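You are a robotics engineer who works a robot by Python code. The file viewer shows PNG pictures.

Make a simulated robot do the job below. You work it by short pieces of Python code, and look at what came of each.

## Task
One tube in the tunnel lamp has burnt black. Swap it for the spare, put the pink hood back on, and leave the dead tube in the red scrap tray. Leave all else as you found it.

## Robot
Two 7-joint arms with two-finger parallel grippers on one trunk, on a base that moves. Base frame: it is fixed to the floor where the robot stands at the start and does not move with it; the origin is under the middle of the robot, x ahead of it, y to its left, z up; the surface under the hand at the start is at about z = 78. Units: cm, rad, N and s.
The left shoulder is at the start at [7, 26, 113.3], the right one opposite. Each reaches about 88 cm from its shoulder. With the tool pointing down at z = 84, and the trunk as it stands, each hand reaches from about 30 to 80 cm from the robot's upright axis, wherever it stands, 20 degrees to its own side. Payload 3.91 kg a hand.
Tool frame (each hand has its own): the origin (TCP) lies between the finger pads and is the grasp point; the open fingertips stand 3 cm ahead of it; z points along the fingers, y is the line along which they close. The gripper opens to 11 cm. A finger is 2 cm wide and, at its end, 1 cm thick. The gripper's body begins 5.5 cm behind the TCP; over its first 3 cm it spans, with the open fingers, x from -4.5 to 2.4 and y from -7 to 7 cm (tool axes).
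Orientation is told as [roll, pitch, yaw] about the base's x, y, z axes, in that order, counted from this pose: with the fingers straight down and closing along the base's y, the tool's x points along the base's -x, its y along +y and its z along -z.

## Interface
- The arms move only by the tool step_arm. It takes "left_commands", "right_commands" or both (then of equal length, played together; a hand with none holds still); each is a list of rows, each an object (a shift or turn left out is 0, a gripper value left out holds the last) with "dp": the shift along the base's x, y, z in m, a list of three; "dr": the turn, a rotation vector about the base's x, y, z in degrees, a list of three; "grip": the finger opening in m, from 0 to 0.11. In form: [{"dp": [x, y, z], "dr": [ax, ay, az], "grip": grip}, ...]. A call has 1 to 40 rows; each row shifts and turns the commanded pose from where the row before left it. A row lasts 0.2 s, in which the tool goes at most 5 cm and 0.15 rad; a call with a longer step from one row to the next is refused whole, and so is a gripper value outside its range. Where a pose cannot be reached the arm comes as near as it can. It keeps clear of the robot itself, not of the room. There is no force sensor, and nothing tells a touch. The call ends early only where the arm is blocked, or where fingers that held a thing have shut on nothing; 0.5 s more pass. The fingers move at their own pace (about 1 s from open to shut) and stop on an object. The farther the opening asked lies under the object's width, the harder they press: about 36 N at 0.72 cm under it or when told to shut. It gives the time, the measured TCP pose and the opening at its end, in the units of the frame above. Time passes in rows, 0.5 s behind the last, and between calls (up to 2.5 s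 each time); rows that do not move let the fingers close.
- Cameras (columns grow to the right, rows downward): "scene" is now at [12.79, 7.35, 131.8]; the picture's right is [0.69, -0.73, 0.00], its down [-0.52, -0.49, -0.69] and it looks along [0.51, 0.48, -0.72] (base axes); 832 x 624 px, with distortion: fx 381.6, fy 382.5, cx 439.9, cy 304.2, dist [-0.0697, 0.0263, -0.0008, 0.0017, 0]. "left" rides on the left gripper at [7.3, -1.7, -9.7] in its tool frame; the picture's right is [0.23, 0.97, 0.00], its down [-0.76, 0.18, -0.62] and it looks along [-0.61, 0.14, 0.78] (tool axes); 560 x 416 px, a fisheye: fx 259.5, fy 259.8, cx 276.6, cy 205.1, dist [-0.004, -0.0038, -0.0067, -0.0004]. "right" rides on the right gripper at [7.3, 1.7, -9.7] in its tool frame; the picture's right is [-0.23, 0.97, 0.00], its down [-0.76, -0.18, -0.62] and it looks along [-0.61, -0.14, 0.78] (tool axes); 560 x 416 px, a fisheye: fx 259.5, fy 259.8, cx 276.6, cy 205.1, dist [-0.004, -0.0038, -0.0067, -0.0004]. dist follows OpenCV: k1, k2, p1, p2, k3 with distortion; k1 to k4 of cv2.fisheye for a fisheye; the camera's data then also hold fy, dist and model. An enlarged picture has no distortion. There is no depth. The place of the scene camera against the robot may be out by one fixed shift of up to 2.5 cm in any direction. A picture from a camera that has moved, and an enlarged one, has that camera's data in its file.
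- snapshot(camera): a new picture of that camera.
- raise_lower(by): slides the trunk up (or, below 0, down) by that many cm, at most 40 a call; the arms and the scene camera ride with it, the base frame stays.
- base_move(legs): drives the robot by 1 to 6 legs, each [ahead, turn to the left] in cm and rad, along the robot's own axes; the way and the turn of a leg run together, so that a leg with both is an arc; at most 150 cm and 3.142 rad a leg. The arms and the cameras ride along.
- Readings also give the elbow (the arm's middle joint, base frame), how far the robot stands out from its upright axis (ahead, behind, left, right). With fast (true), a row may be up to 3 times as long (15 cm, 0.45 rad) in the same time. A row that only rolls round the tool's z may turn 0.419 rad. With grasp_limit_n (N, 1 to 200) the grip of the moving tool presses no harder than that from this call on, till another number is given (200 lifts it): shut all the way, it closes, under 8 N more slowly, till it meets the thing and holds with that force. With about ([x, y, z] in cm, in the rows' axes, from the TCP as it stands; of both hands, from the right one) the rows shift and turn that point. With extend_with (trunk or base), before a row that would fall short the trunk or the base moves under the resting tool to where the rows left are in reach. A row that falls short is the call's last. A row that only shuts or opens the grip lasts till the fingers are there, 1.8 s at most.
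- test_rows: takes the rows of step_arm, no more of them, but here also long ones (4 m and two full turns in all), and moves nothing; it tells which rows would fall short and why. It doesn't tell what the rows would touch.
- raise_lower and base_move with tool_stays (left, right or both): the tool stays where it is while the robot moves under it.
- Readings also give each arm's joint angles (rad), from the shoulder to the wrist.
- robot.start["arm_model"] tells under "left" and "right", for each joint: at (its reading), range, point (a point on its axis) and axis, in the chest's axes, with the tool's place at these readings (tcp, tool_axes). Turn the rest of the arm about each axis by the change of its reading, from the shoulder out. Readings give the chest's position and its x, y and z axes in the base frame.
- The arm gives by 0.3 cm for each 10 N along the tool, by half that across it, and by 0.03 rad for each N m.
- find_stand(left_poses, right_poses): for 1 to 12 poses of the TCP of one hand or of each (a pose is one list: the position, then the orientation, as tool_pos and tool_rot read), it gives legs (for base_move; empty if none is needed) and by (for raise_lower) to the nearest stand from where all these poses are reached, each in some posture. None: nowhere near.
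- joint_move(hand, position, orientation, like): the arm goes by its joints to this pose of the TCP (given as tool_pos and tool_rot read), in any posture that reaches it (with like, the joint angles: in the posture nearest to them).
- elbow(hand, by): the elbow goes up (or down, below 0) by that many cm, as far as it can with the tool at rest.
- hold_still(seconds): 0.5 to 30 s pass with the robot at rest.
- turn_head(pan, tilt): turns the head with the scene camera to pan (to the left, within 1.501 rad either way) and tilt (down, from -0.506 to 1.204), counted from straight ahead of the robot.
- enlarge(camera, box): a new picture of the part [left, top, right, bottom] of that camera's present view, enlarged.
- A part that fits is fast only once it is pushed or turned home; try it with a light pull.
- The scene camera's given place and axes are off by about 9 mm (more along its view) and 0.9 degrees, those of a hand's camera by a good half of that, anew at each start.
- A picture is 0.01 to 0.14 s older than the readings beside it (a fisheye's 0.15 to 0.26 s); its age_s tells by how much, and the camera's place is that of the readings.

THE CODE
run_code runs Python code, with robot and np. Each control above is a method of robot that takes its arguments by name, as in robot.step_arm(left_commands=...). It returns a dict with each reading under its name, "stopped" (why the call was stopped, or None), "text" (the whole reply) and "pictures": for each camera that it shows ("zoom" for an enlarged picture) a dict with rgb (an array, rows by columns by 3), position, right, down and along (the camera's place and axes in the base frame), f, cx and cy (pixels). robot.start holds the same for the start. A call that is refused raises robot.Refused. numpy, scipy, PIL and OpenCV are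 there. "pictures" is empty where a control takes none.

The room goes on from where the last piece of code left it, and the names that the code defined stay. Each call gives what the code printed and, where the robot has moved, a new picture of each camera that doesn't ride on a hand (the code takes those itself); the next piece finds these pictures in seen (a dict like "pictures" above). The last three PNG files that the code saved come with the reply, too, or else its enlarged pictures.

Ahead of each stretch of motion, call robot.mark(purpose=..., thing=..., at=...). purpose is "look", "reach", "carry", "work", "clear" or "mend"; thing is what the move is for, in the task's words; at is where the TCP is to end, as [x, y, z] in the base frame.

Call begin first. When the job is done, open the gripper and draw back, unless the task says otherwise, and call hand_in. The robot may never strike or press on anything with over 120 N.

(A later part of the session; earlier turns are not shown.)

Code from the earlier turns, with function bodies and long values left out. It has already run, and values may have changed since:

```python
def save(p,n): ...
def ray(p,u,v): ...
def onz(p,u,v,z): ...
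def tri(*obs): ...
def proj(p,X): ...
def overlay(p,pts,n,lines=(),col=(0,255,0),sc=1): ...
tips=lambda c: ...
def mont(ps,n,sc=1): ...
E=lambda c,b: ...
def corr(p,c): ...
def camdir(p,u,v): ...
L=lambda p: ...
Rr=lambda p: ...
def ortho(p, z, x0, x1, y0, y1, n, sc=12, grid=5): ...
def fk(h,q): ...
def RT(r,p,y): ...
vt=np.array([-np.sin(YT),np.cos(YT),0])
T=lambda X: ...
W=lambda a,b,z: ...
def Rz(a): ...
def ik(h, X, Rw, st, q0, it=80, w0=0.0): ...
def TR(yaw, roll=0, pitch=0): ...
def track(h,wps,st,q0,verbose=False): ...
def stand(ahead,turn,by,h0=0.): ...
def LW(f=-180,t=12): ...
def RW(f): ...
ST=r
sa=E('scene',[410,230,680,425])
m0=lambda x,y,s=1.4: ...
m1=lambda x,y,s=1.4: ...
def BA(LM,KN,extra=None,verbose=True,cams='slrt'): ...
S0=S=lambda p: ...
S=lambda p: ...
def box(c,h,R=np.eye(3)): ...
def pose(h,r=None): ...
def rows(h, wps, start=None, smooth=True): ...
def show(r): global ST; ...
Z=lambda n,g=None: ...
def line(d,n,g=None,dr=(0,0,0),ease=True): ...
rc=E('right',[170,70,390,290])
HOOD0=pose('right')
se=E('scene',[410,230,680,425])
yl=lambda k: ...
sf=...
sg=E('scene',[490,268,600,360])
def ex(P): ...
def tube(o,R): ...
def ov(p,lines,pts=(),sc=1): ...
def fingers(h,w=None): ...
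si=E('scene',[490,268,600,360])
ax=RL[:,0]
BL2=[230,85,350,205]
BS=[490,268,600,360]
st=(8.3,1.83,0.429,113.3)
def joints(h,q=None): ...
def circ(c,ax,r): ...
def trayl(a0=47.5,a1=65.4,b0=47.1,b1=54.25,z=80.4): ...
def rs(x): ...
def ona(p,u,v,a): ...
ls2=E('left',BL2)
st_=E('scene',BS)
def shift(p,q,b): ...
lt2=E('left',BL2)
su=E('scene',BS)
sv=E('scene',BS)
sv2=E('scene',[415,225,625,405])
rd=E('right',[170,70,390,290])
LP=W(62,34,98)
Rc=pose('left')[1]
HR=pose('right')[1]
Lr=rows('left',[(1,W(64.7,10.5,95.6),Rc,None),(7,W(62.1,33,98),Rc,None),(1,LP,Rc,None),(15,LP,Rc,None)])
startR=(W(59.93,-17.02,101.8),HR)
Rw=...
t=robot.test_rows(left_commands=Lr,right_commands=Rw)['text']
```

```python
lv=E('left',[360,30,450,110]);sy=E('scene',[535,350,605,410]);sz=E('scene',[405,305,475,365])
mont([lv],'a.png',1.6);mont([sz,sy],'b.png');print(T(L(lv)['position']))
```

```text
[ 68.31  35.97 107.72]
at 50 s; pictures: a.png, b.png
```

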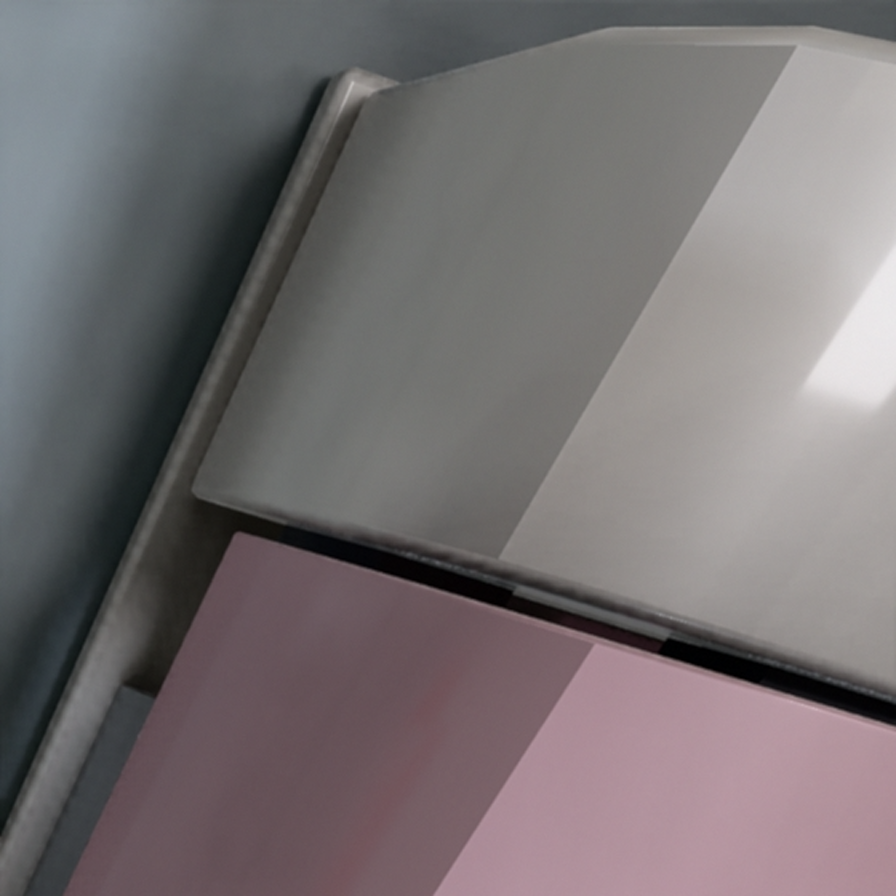

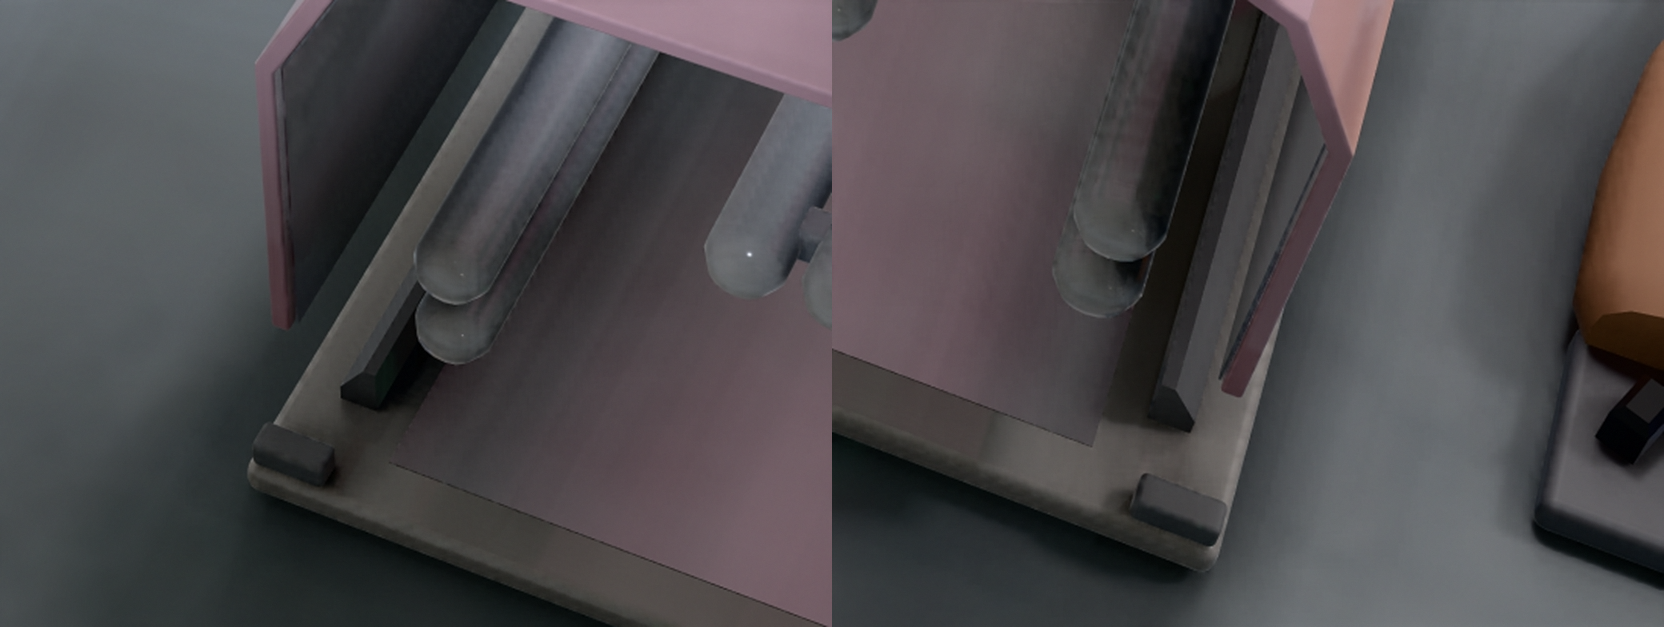

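```python
def onb(p,u,v,b):
    o,d=ray(p,u,v);return o+d*(b-o@vt)/(d@vt)
g1=onb(L(lv),*m0(400,556,1.6),23.9);g2=onb(L(lv),*m0(391,575,1.6),23.9);print(T(g1),T(g2),T(onb(L(lv),*m0(237,532,1.6),23.8)),T(onb(L(lv),*m0(193,497,1.6),23.8)))
gap=T(g1)[0]-T(g2)[0];da=float(np.clip(gap-0.07,0.05,0.22));print(gap,da)
robot.mark(purpose='carry',thing='pink hood',at=HOOD0[0].round(1).tolist())
show(robot.step_arm(right_commands=line(W(da,-0.09,-1.3),2,ease=False)+line(W(0,0,-1.62),4,ease=False)+Z(2)))
s5=E('scene',[410,230,680,425]);lw=E('left',[360,30,450,110]);sy=E('scene',[535,350,605,410]);sz=E('scene',[405,305,475,365])
print('hood L',shift(sa,s5,(45,260,130,310)),'hood R',shift(sa,s5,(435,380,515,460)),'lamp',shift(sa,s5,(430,525,500,560)))
mont([lw],'a.png',1.4);mont([sz,sy],'b.png');mont([sa,s5],'c.png')
```

```text
[68.9  23.9  86.04] [68.67 23.9  86.08] [68.68 23.8  80.73] [68.99 23.8  78.38]
0.23000000000000398 0.16000000000000397
t 51.8 stopped None chest [8.26, 1.8, 113.36]
left [61.69 34.1  98.05] yaw,pitch,roll [-179.38   -0.12   -0.17] w 4.98 elbow [ 40.65  45.34 129.55] [2.096, 0.463, -2.164, 1.564, -1.23, 0.466, -0.663]
right [61.82 12.81 90.98] yaw,pitch,roll [-89.19   0.06  -0.06] w 1.65 elbow [ 51.56  -8.63 123.93] [1.915, -0.244, -2.086, 1.213, -1.11, 0.517, -1.518]
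hood L (np.float64(0.69), np.float64(0.56), 0.99) hood R (np.float64(0.44), np.float64(-0.19), 1.0) lamp (np.float64(0.31), np.float64(0.69), 0.99)
at 52 s; pictures: scene, a.png, b.png, c.png
```

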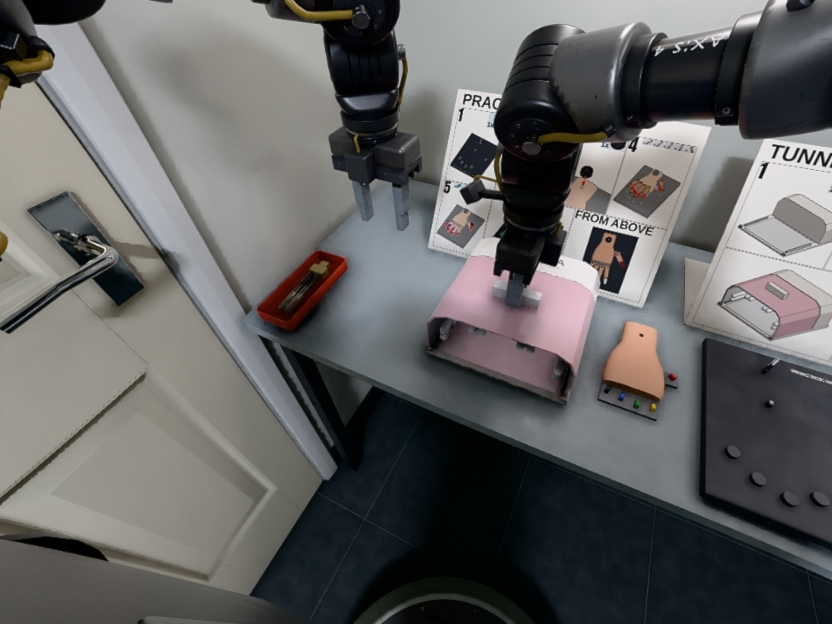

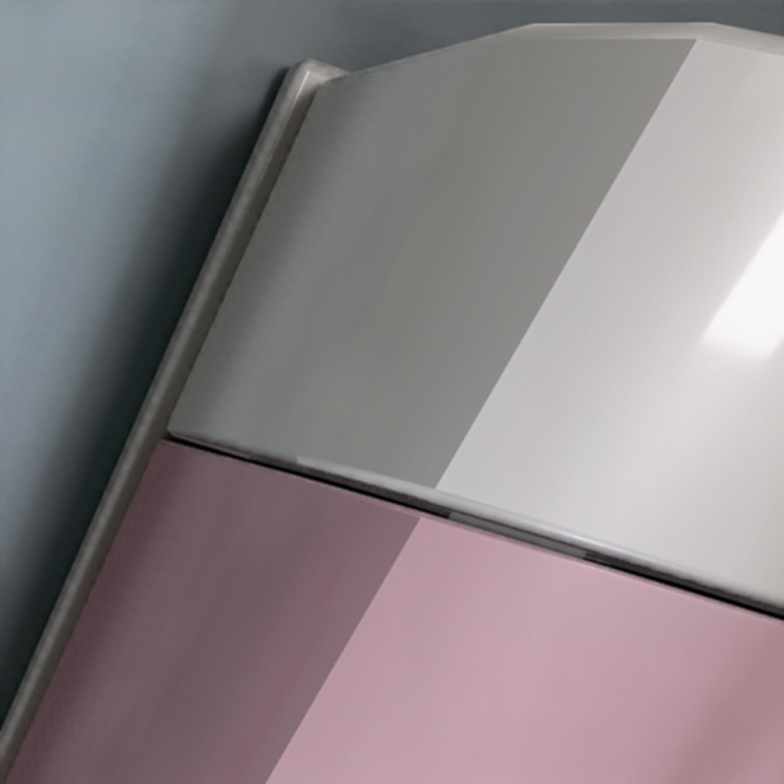

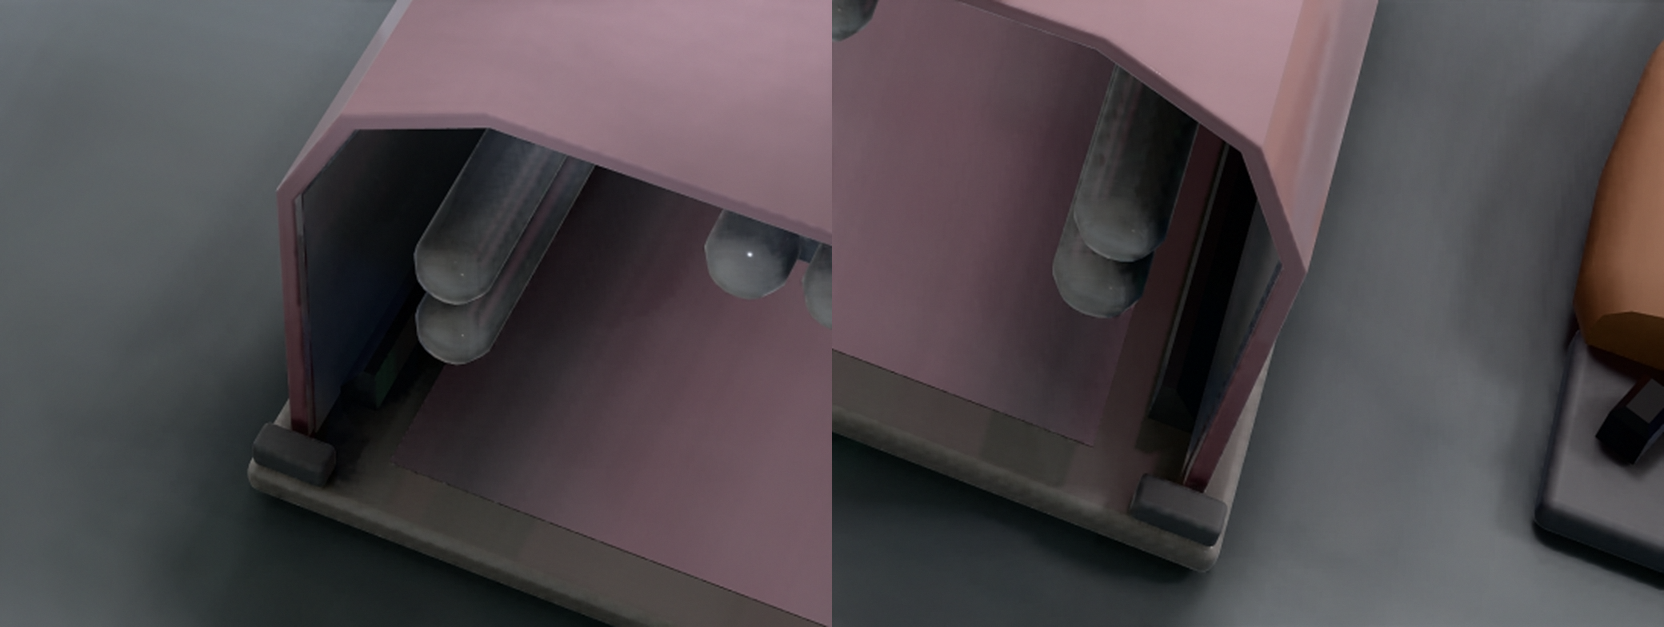

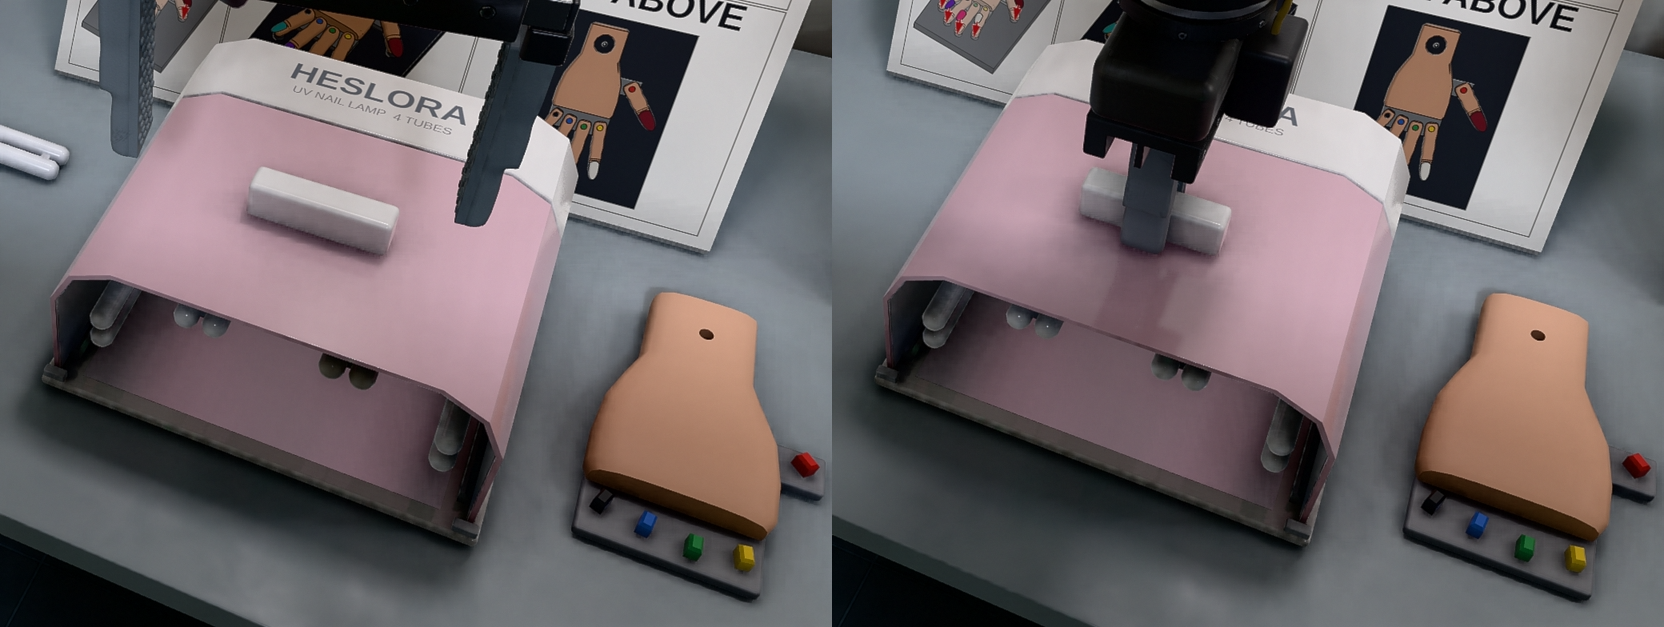

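```python
robot.mark(purpose='work',thing='pink hood',at=HOOD0[0].round(1).tolist())
show(robot.step_arm(right_commands=line([0,0,-0.35],2,ease=False)+Z(1)))
s6=E('scene',[410,230,680,425]);lx=E('left',[360,30,450,110])
print('pressed: hood',shift(lw,lx,(250,368,350,440)),'hood L',shift(sa,s6,(45,260,130,310)),'hood R',shift(sa,s6,(435,380,515,460)),'lamp',shift(sa,s6,(430,525,500,560)))
if ST['stopped'] is None:
    RE=W(54,2,103);HR=pose('right')[1];p=pose('right')[0]
    robot.mark(purpose='clear',thing='pink hood',at=RE.round(1).tolist())
    Rw=[{'grip':0.04}]+rows('right',[(3,p+[0,0,5],HR,6),(5,RE,HR,8)])+Z(1)
    show(robot.step_arm(right_commands=Rw))
s7=E('scene',[410,230,680,425]);ly=E('left',[360,30,450,110]);lz=E('left',[85,30,200,190])
print('hood L',shift(sa,s7,(45,260,130,310)),'hood R',shift(sa,s7,(435,380,515,460)),'handle',shift(sa,s7,(240,160,410,260)),'lamp',shift(sa,s7,(430,525,500,560)))
mont([sa,s7],'c.png');mont([ly,lz],'a.png',1.4)
```

```text
t 52.6 stopped None chest [8.27, 1.78, 113.47]
left [61.65 34.08 98.08] yaw,pitch,roll [-179.38   -0.17   -0.17] w 4.98 elbow [ 40.65  45.34 129.55] [2.094, 0.463, -2.164, 1.564, -1.23, 0.464, -0.663]
right [61.84 12.82 90.97] yaw,pitch,roll [-89.19  -0.06  -0.06] w 1.65 elbow [ 51.11  -8.4  124.18] [1.913, -0.246, -2.087, 1.21, -1.11, 0.517, -1.52]
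pressed: hood (np.float64(-1.56), np.float64(-5.31), 0.99) hood L (np.float64(0.94), np.float64(0.31), 0.99) hood R (np.float64(0.31), np.float64(-0.81), 1.0) lamp (np.float64(0.06), np.float64(0.31), 1.0)
t 55.7 stopped None chest [8.31, 1.74, 113.45]
left [61.67 34.06 98.08] yaw,pitch,roll [-179.38   -0.17   -0.17] w 4.98 elbow [ 40.65  45.34 129.55] [2.096, 0.463, -2.164, 1.564, -1.23, 0.466, -0.663]
right [ 53.78   1.99 102.59] yaw,pitch,roll [-89.25  -0.06  -0.06] w 8.01 elbow [ 51.05 -21.94 133.77] [2.155, 0.115, -1.824, 1.85, -1.23, 0.506, -1.26]
hood L (np.float64(-0.69), np.float64(1.94), 1.0) hood R (np.float64(-0.94), np.float64(1.69), 1.0) handle (np.float64(-1.44), np.float64(1.69), 1.0) lamp (np.float64(-0.06), np.float64(0.31), 1.0)
at 56 s; pictures: scene, c.png, a.png
```

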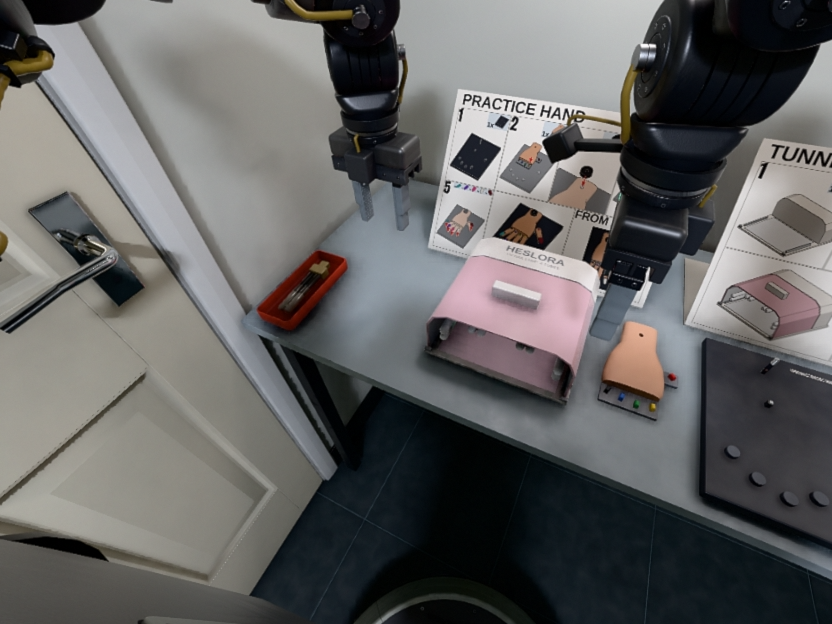

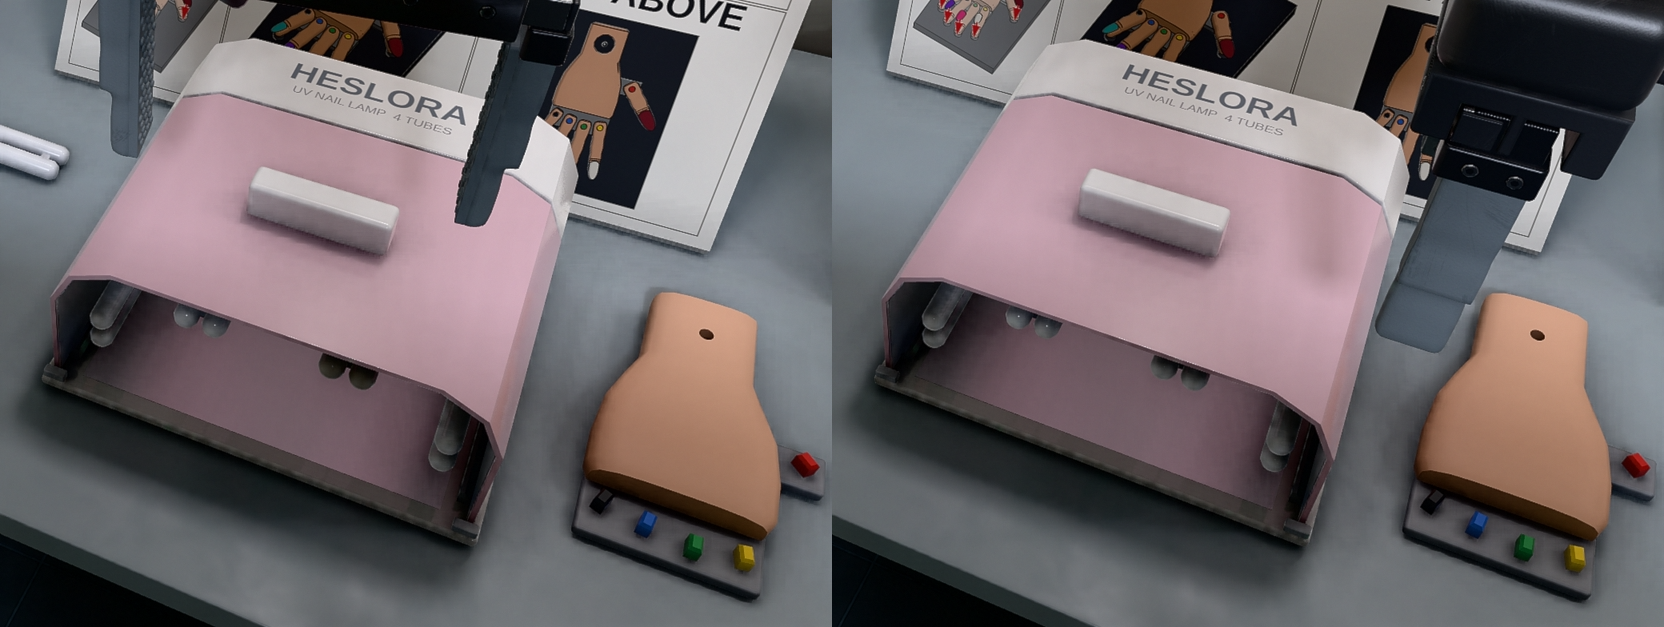

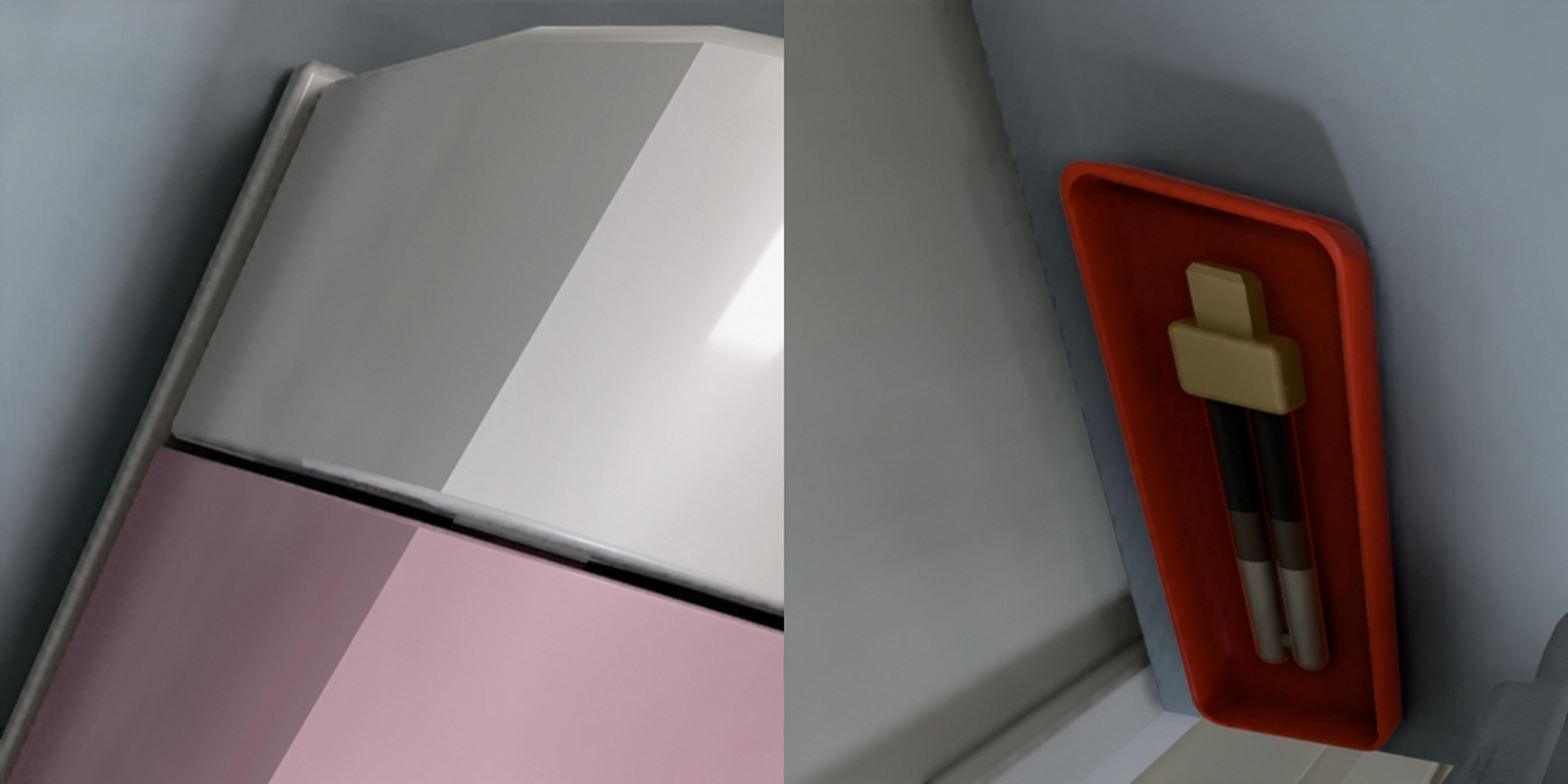

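```python
mont([E('scene',[405,305,475,365]),E('scene',[520,335,605,410])],'b.png')
```

```text
at 56 s; pictures: b.png
```

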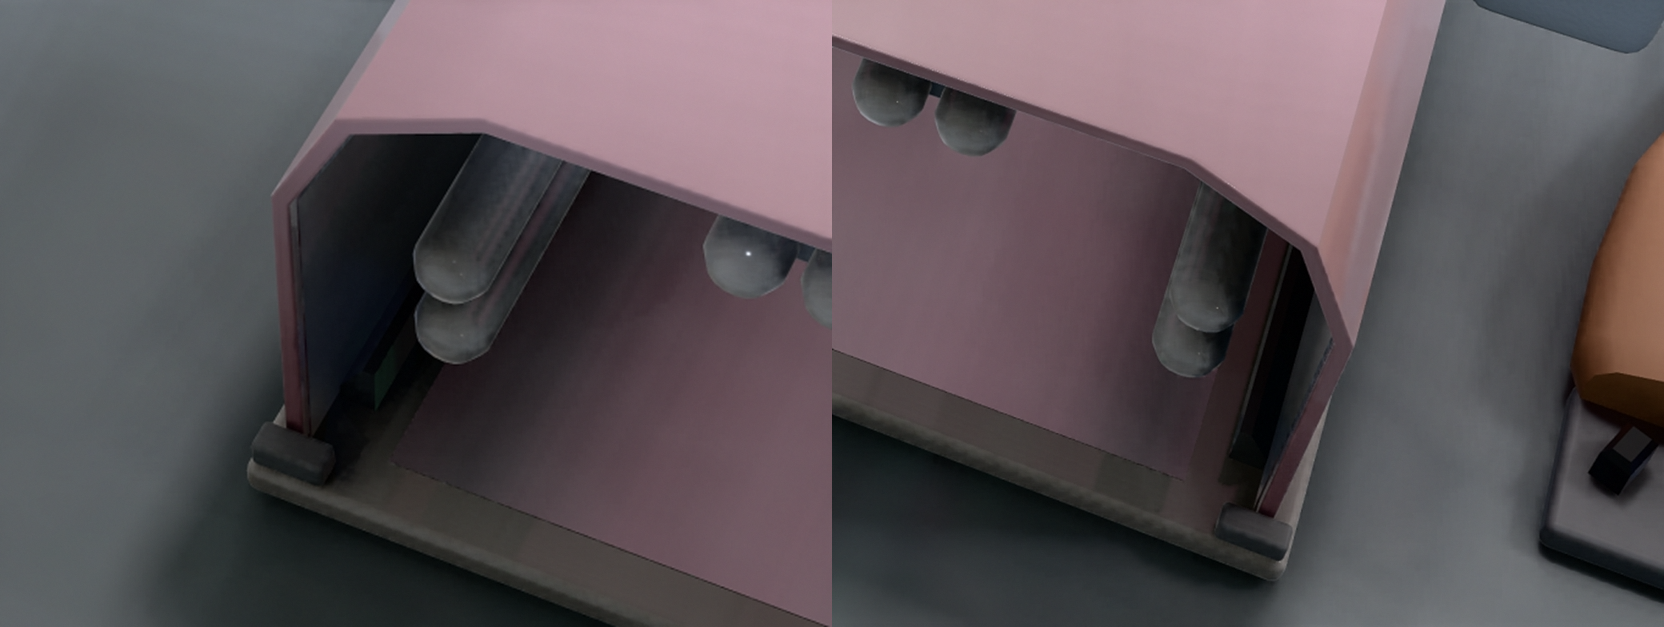

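Request:
hand_in()

```text
Handed in.
```

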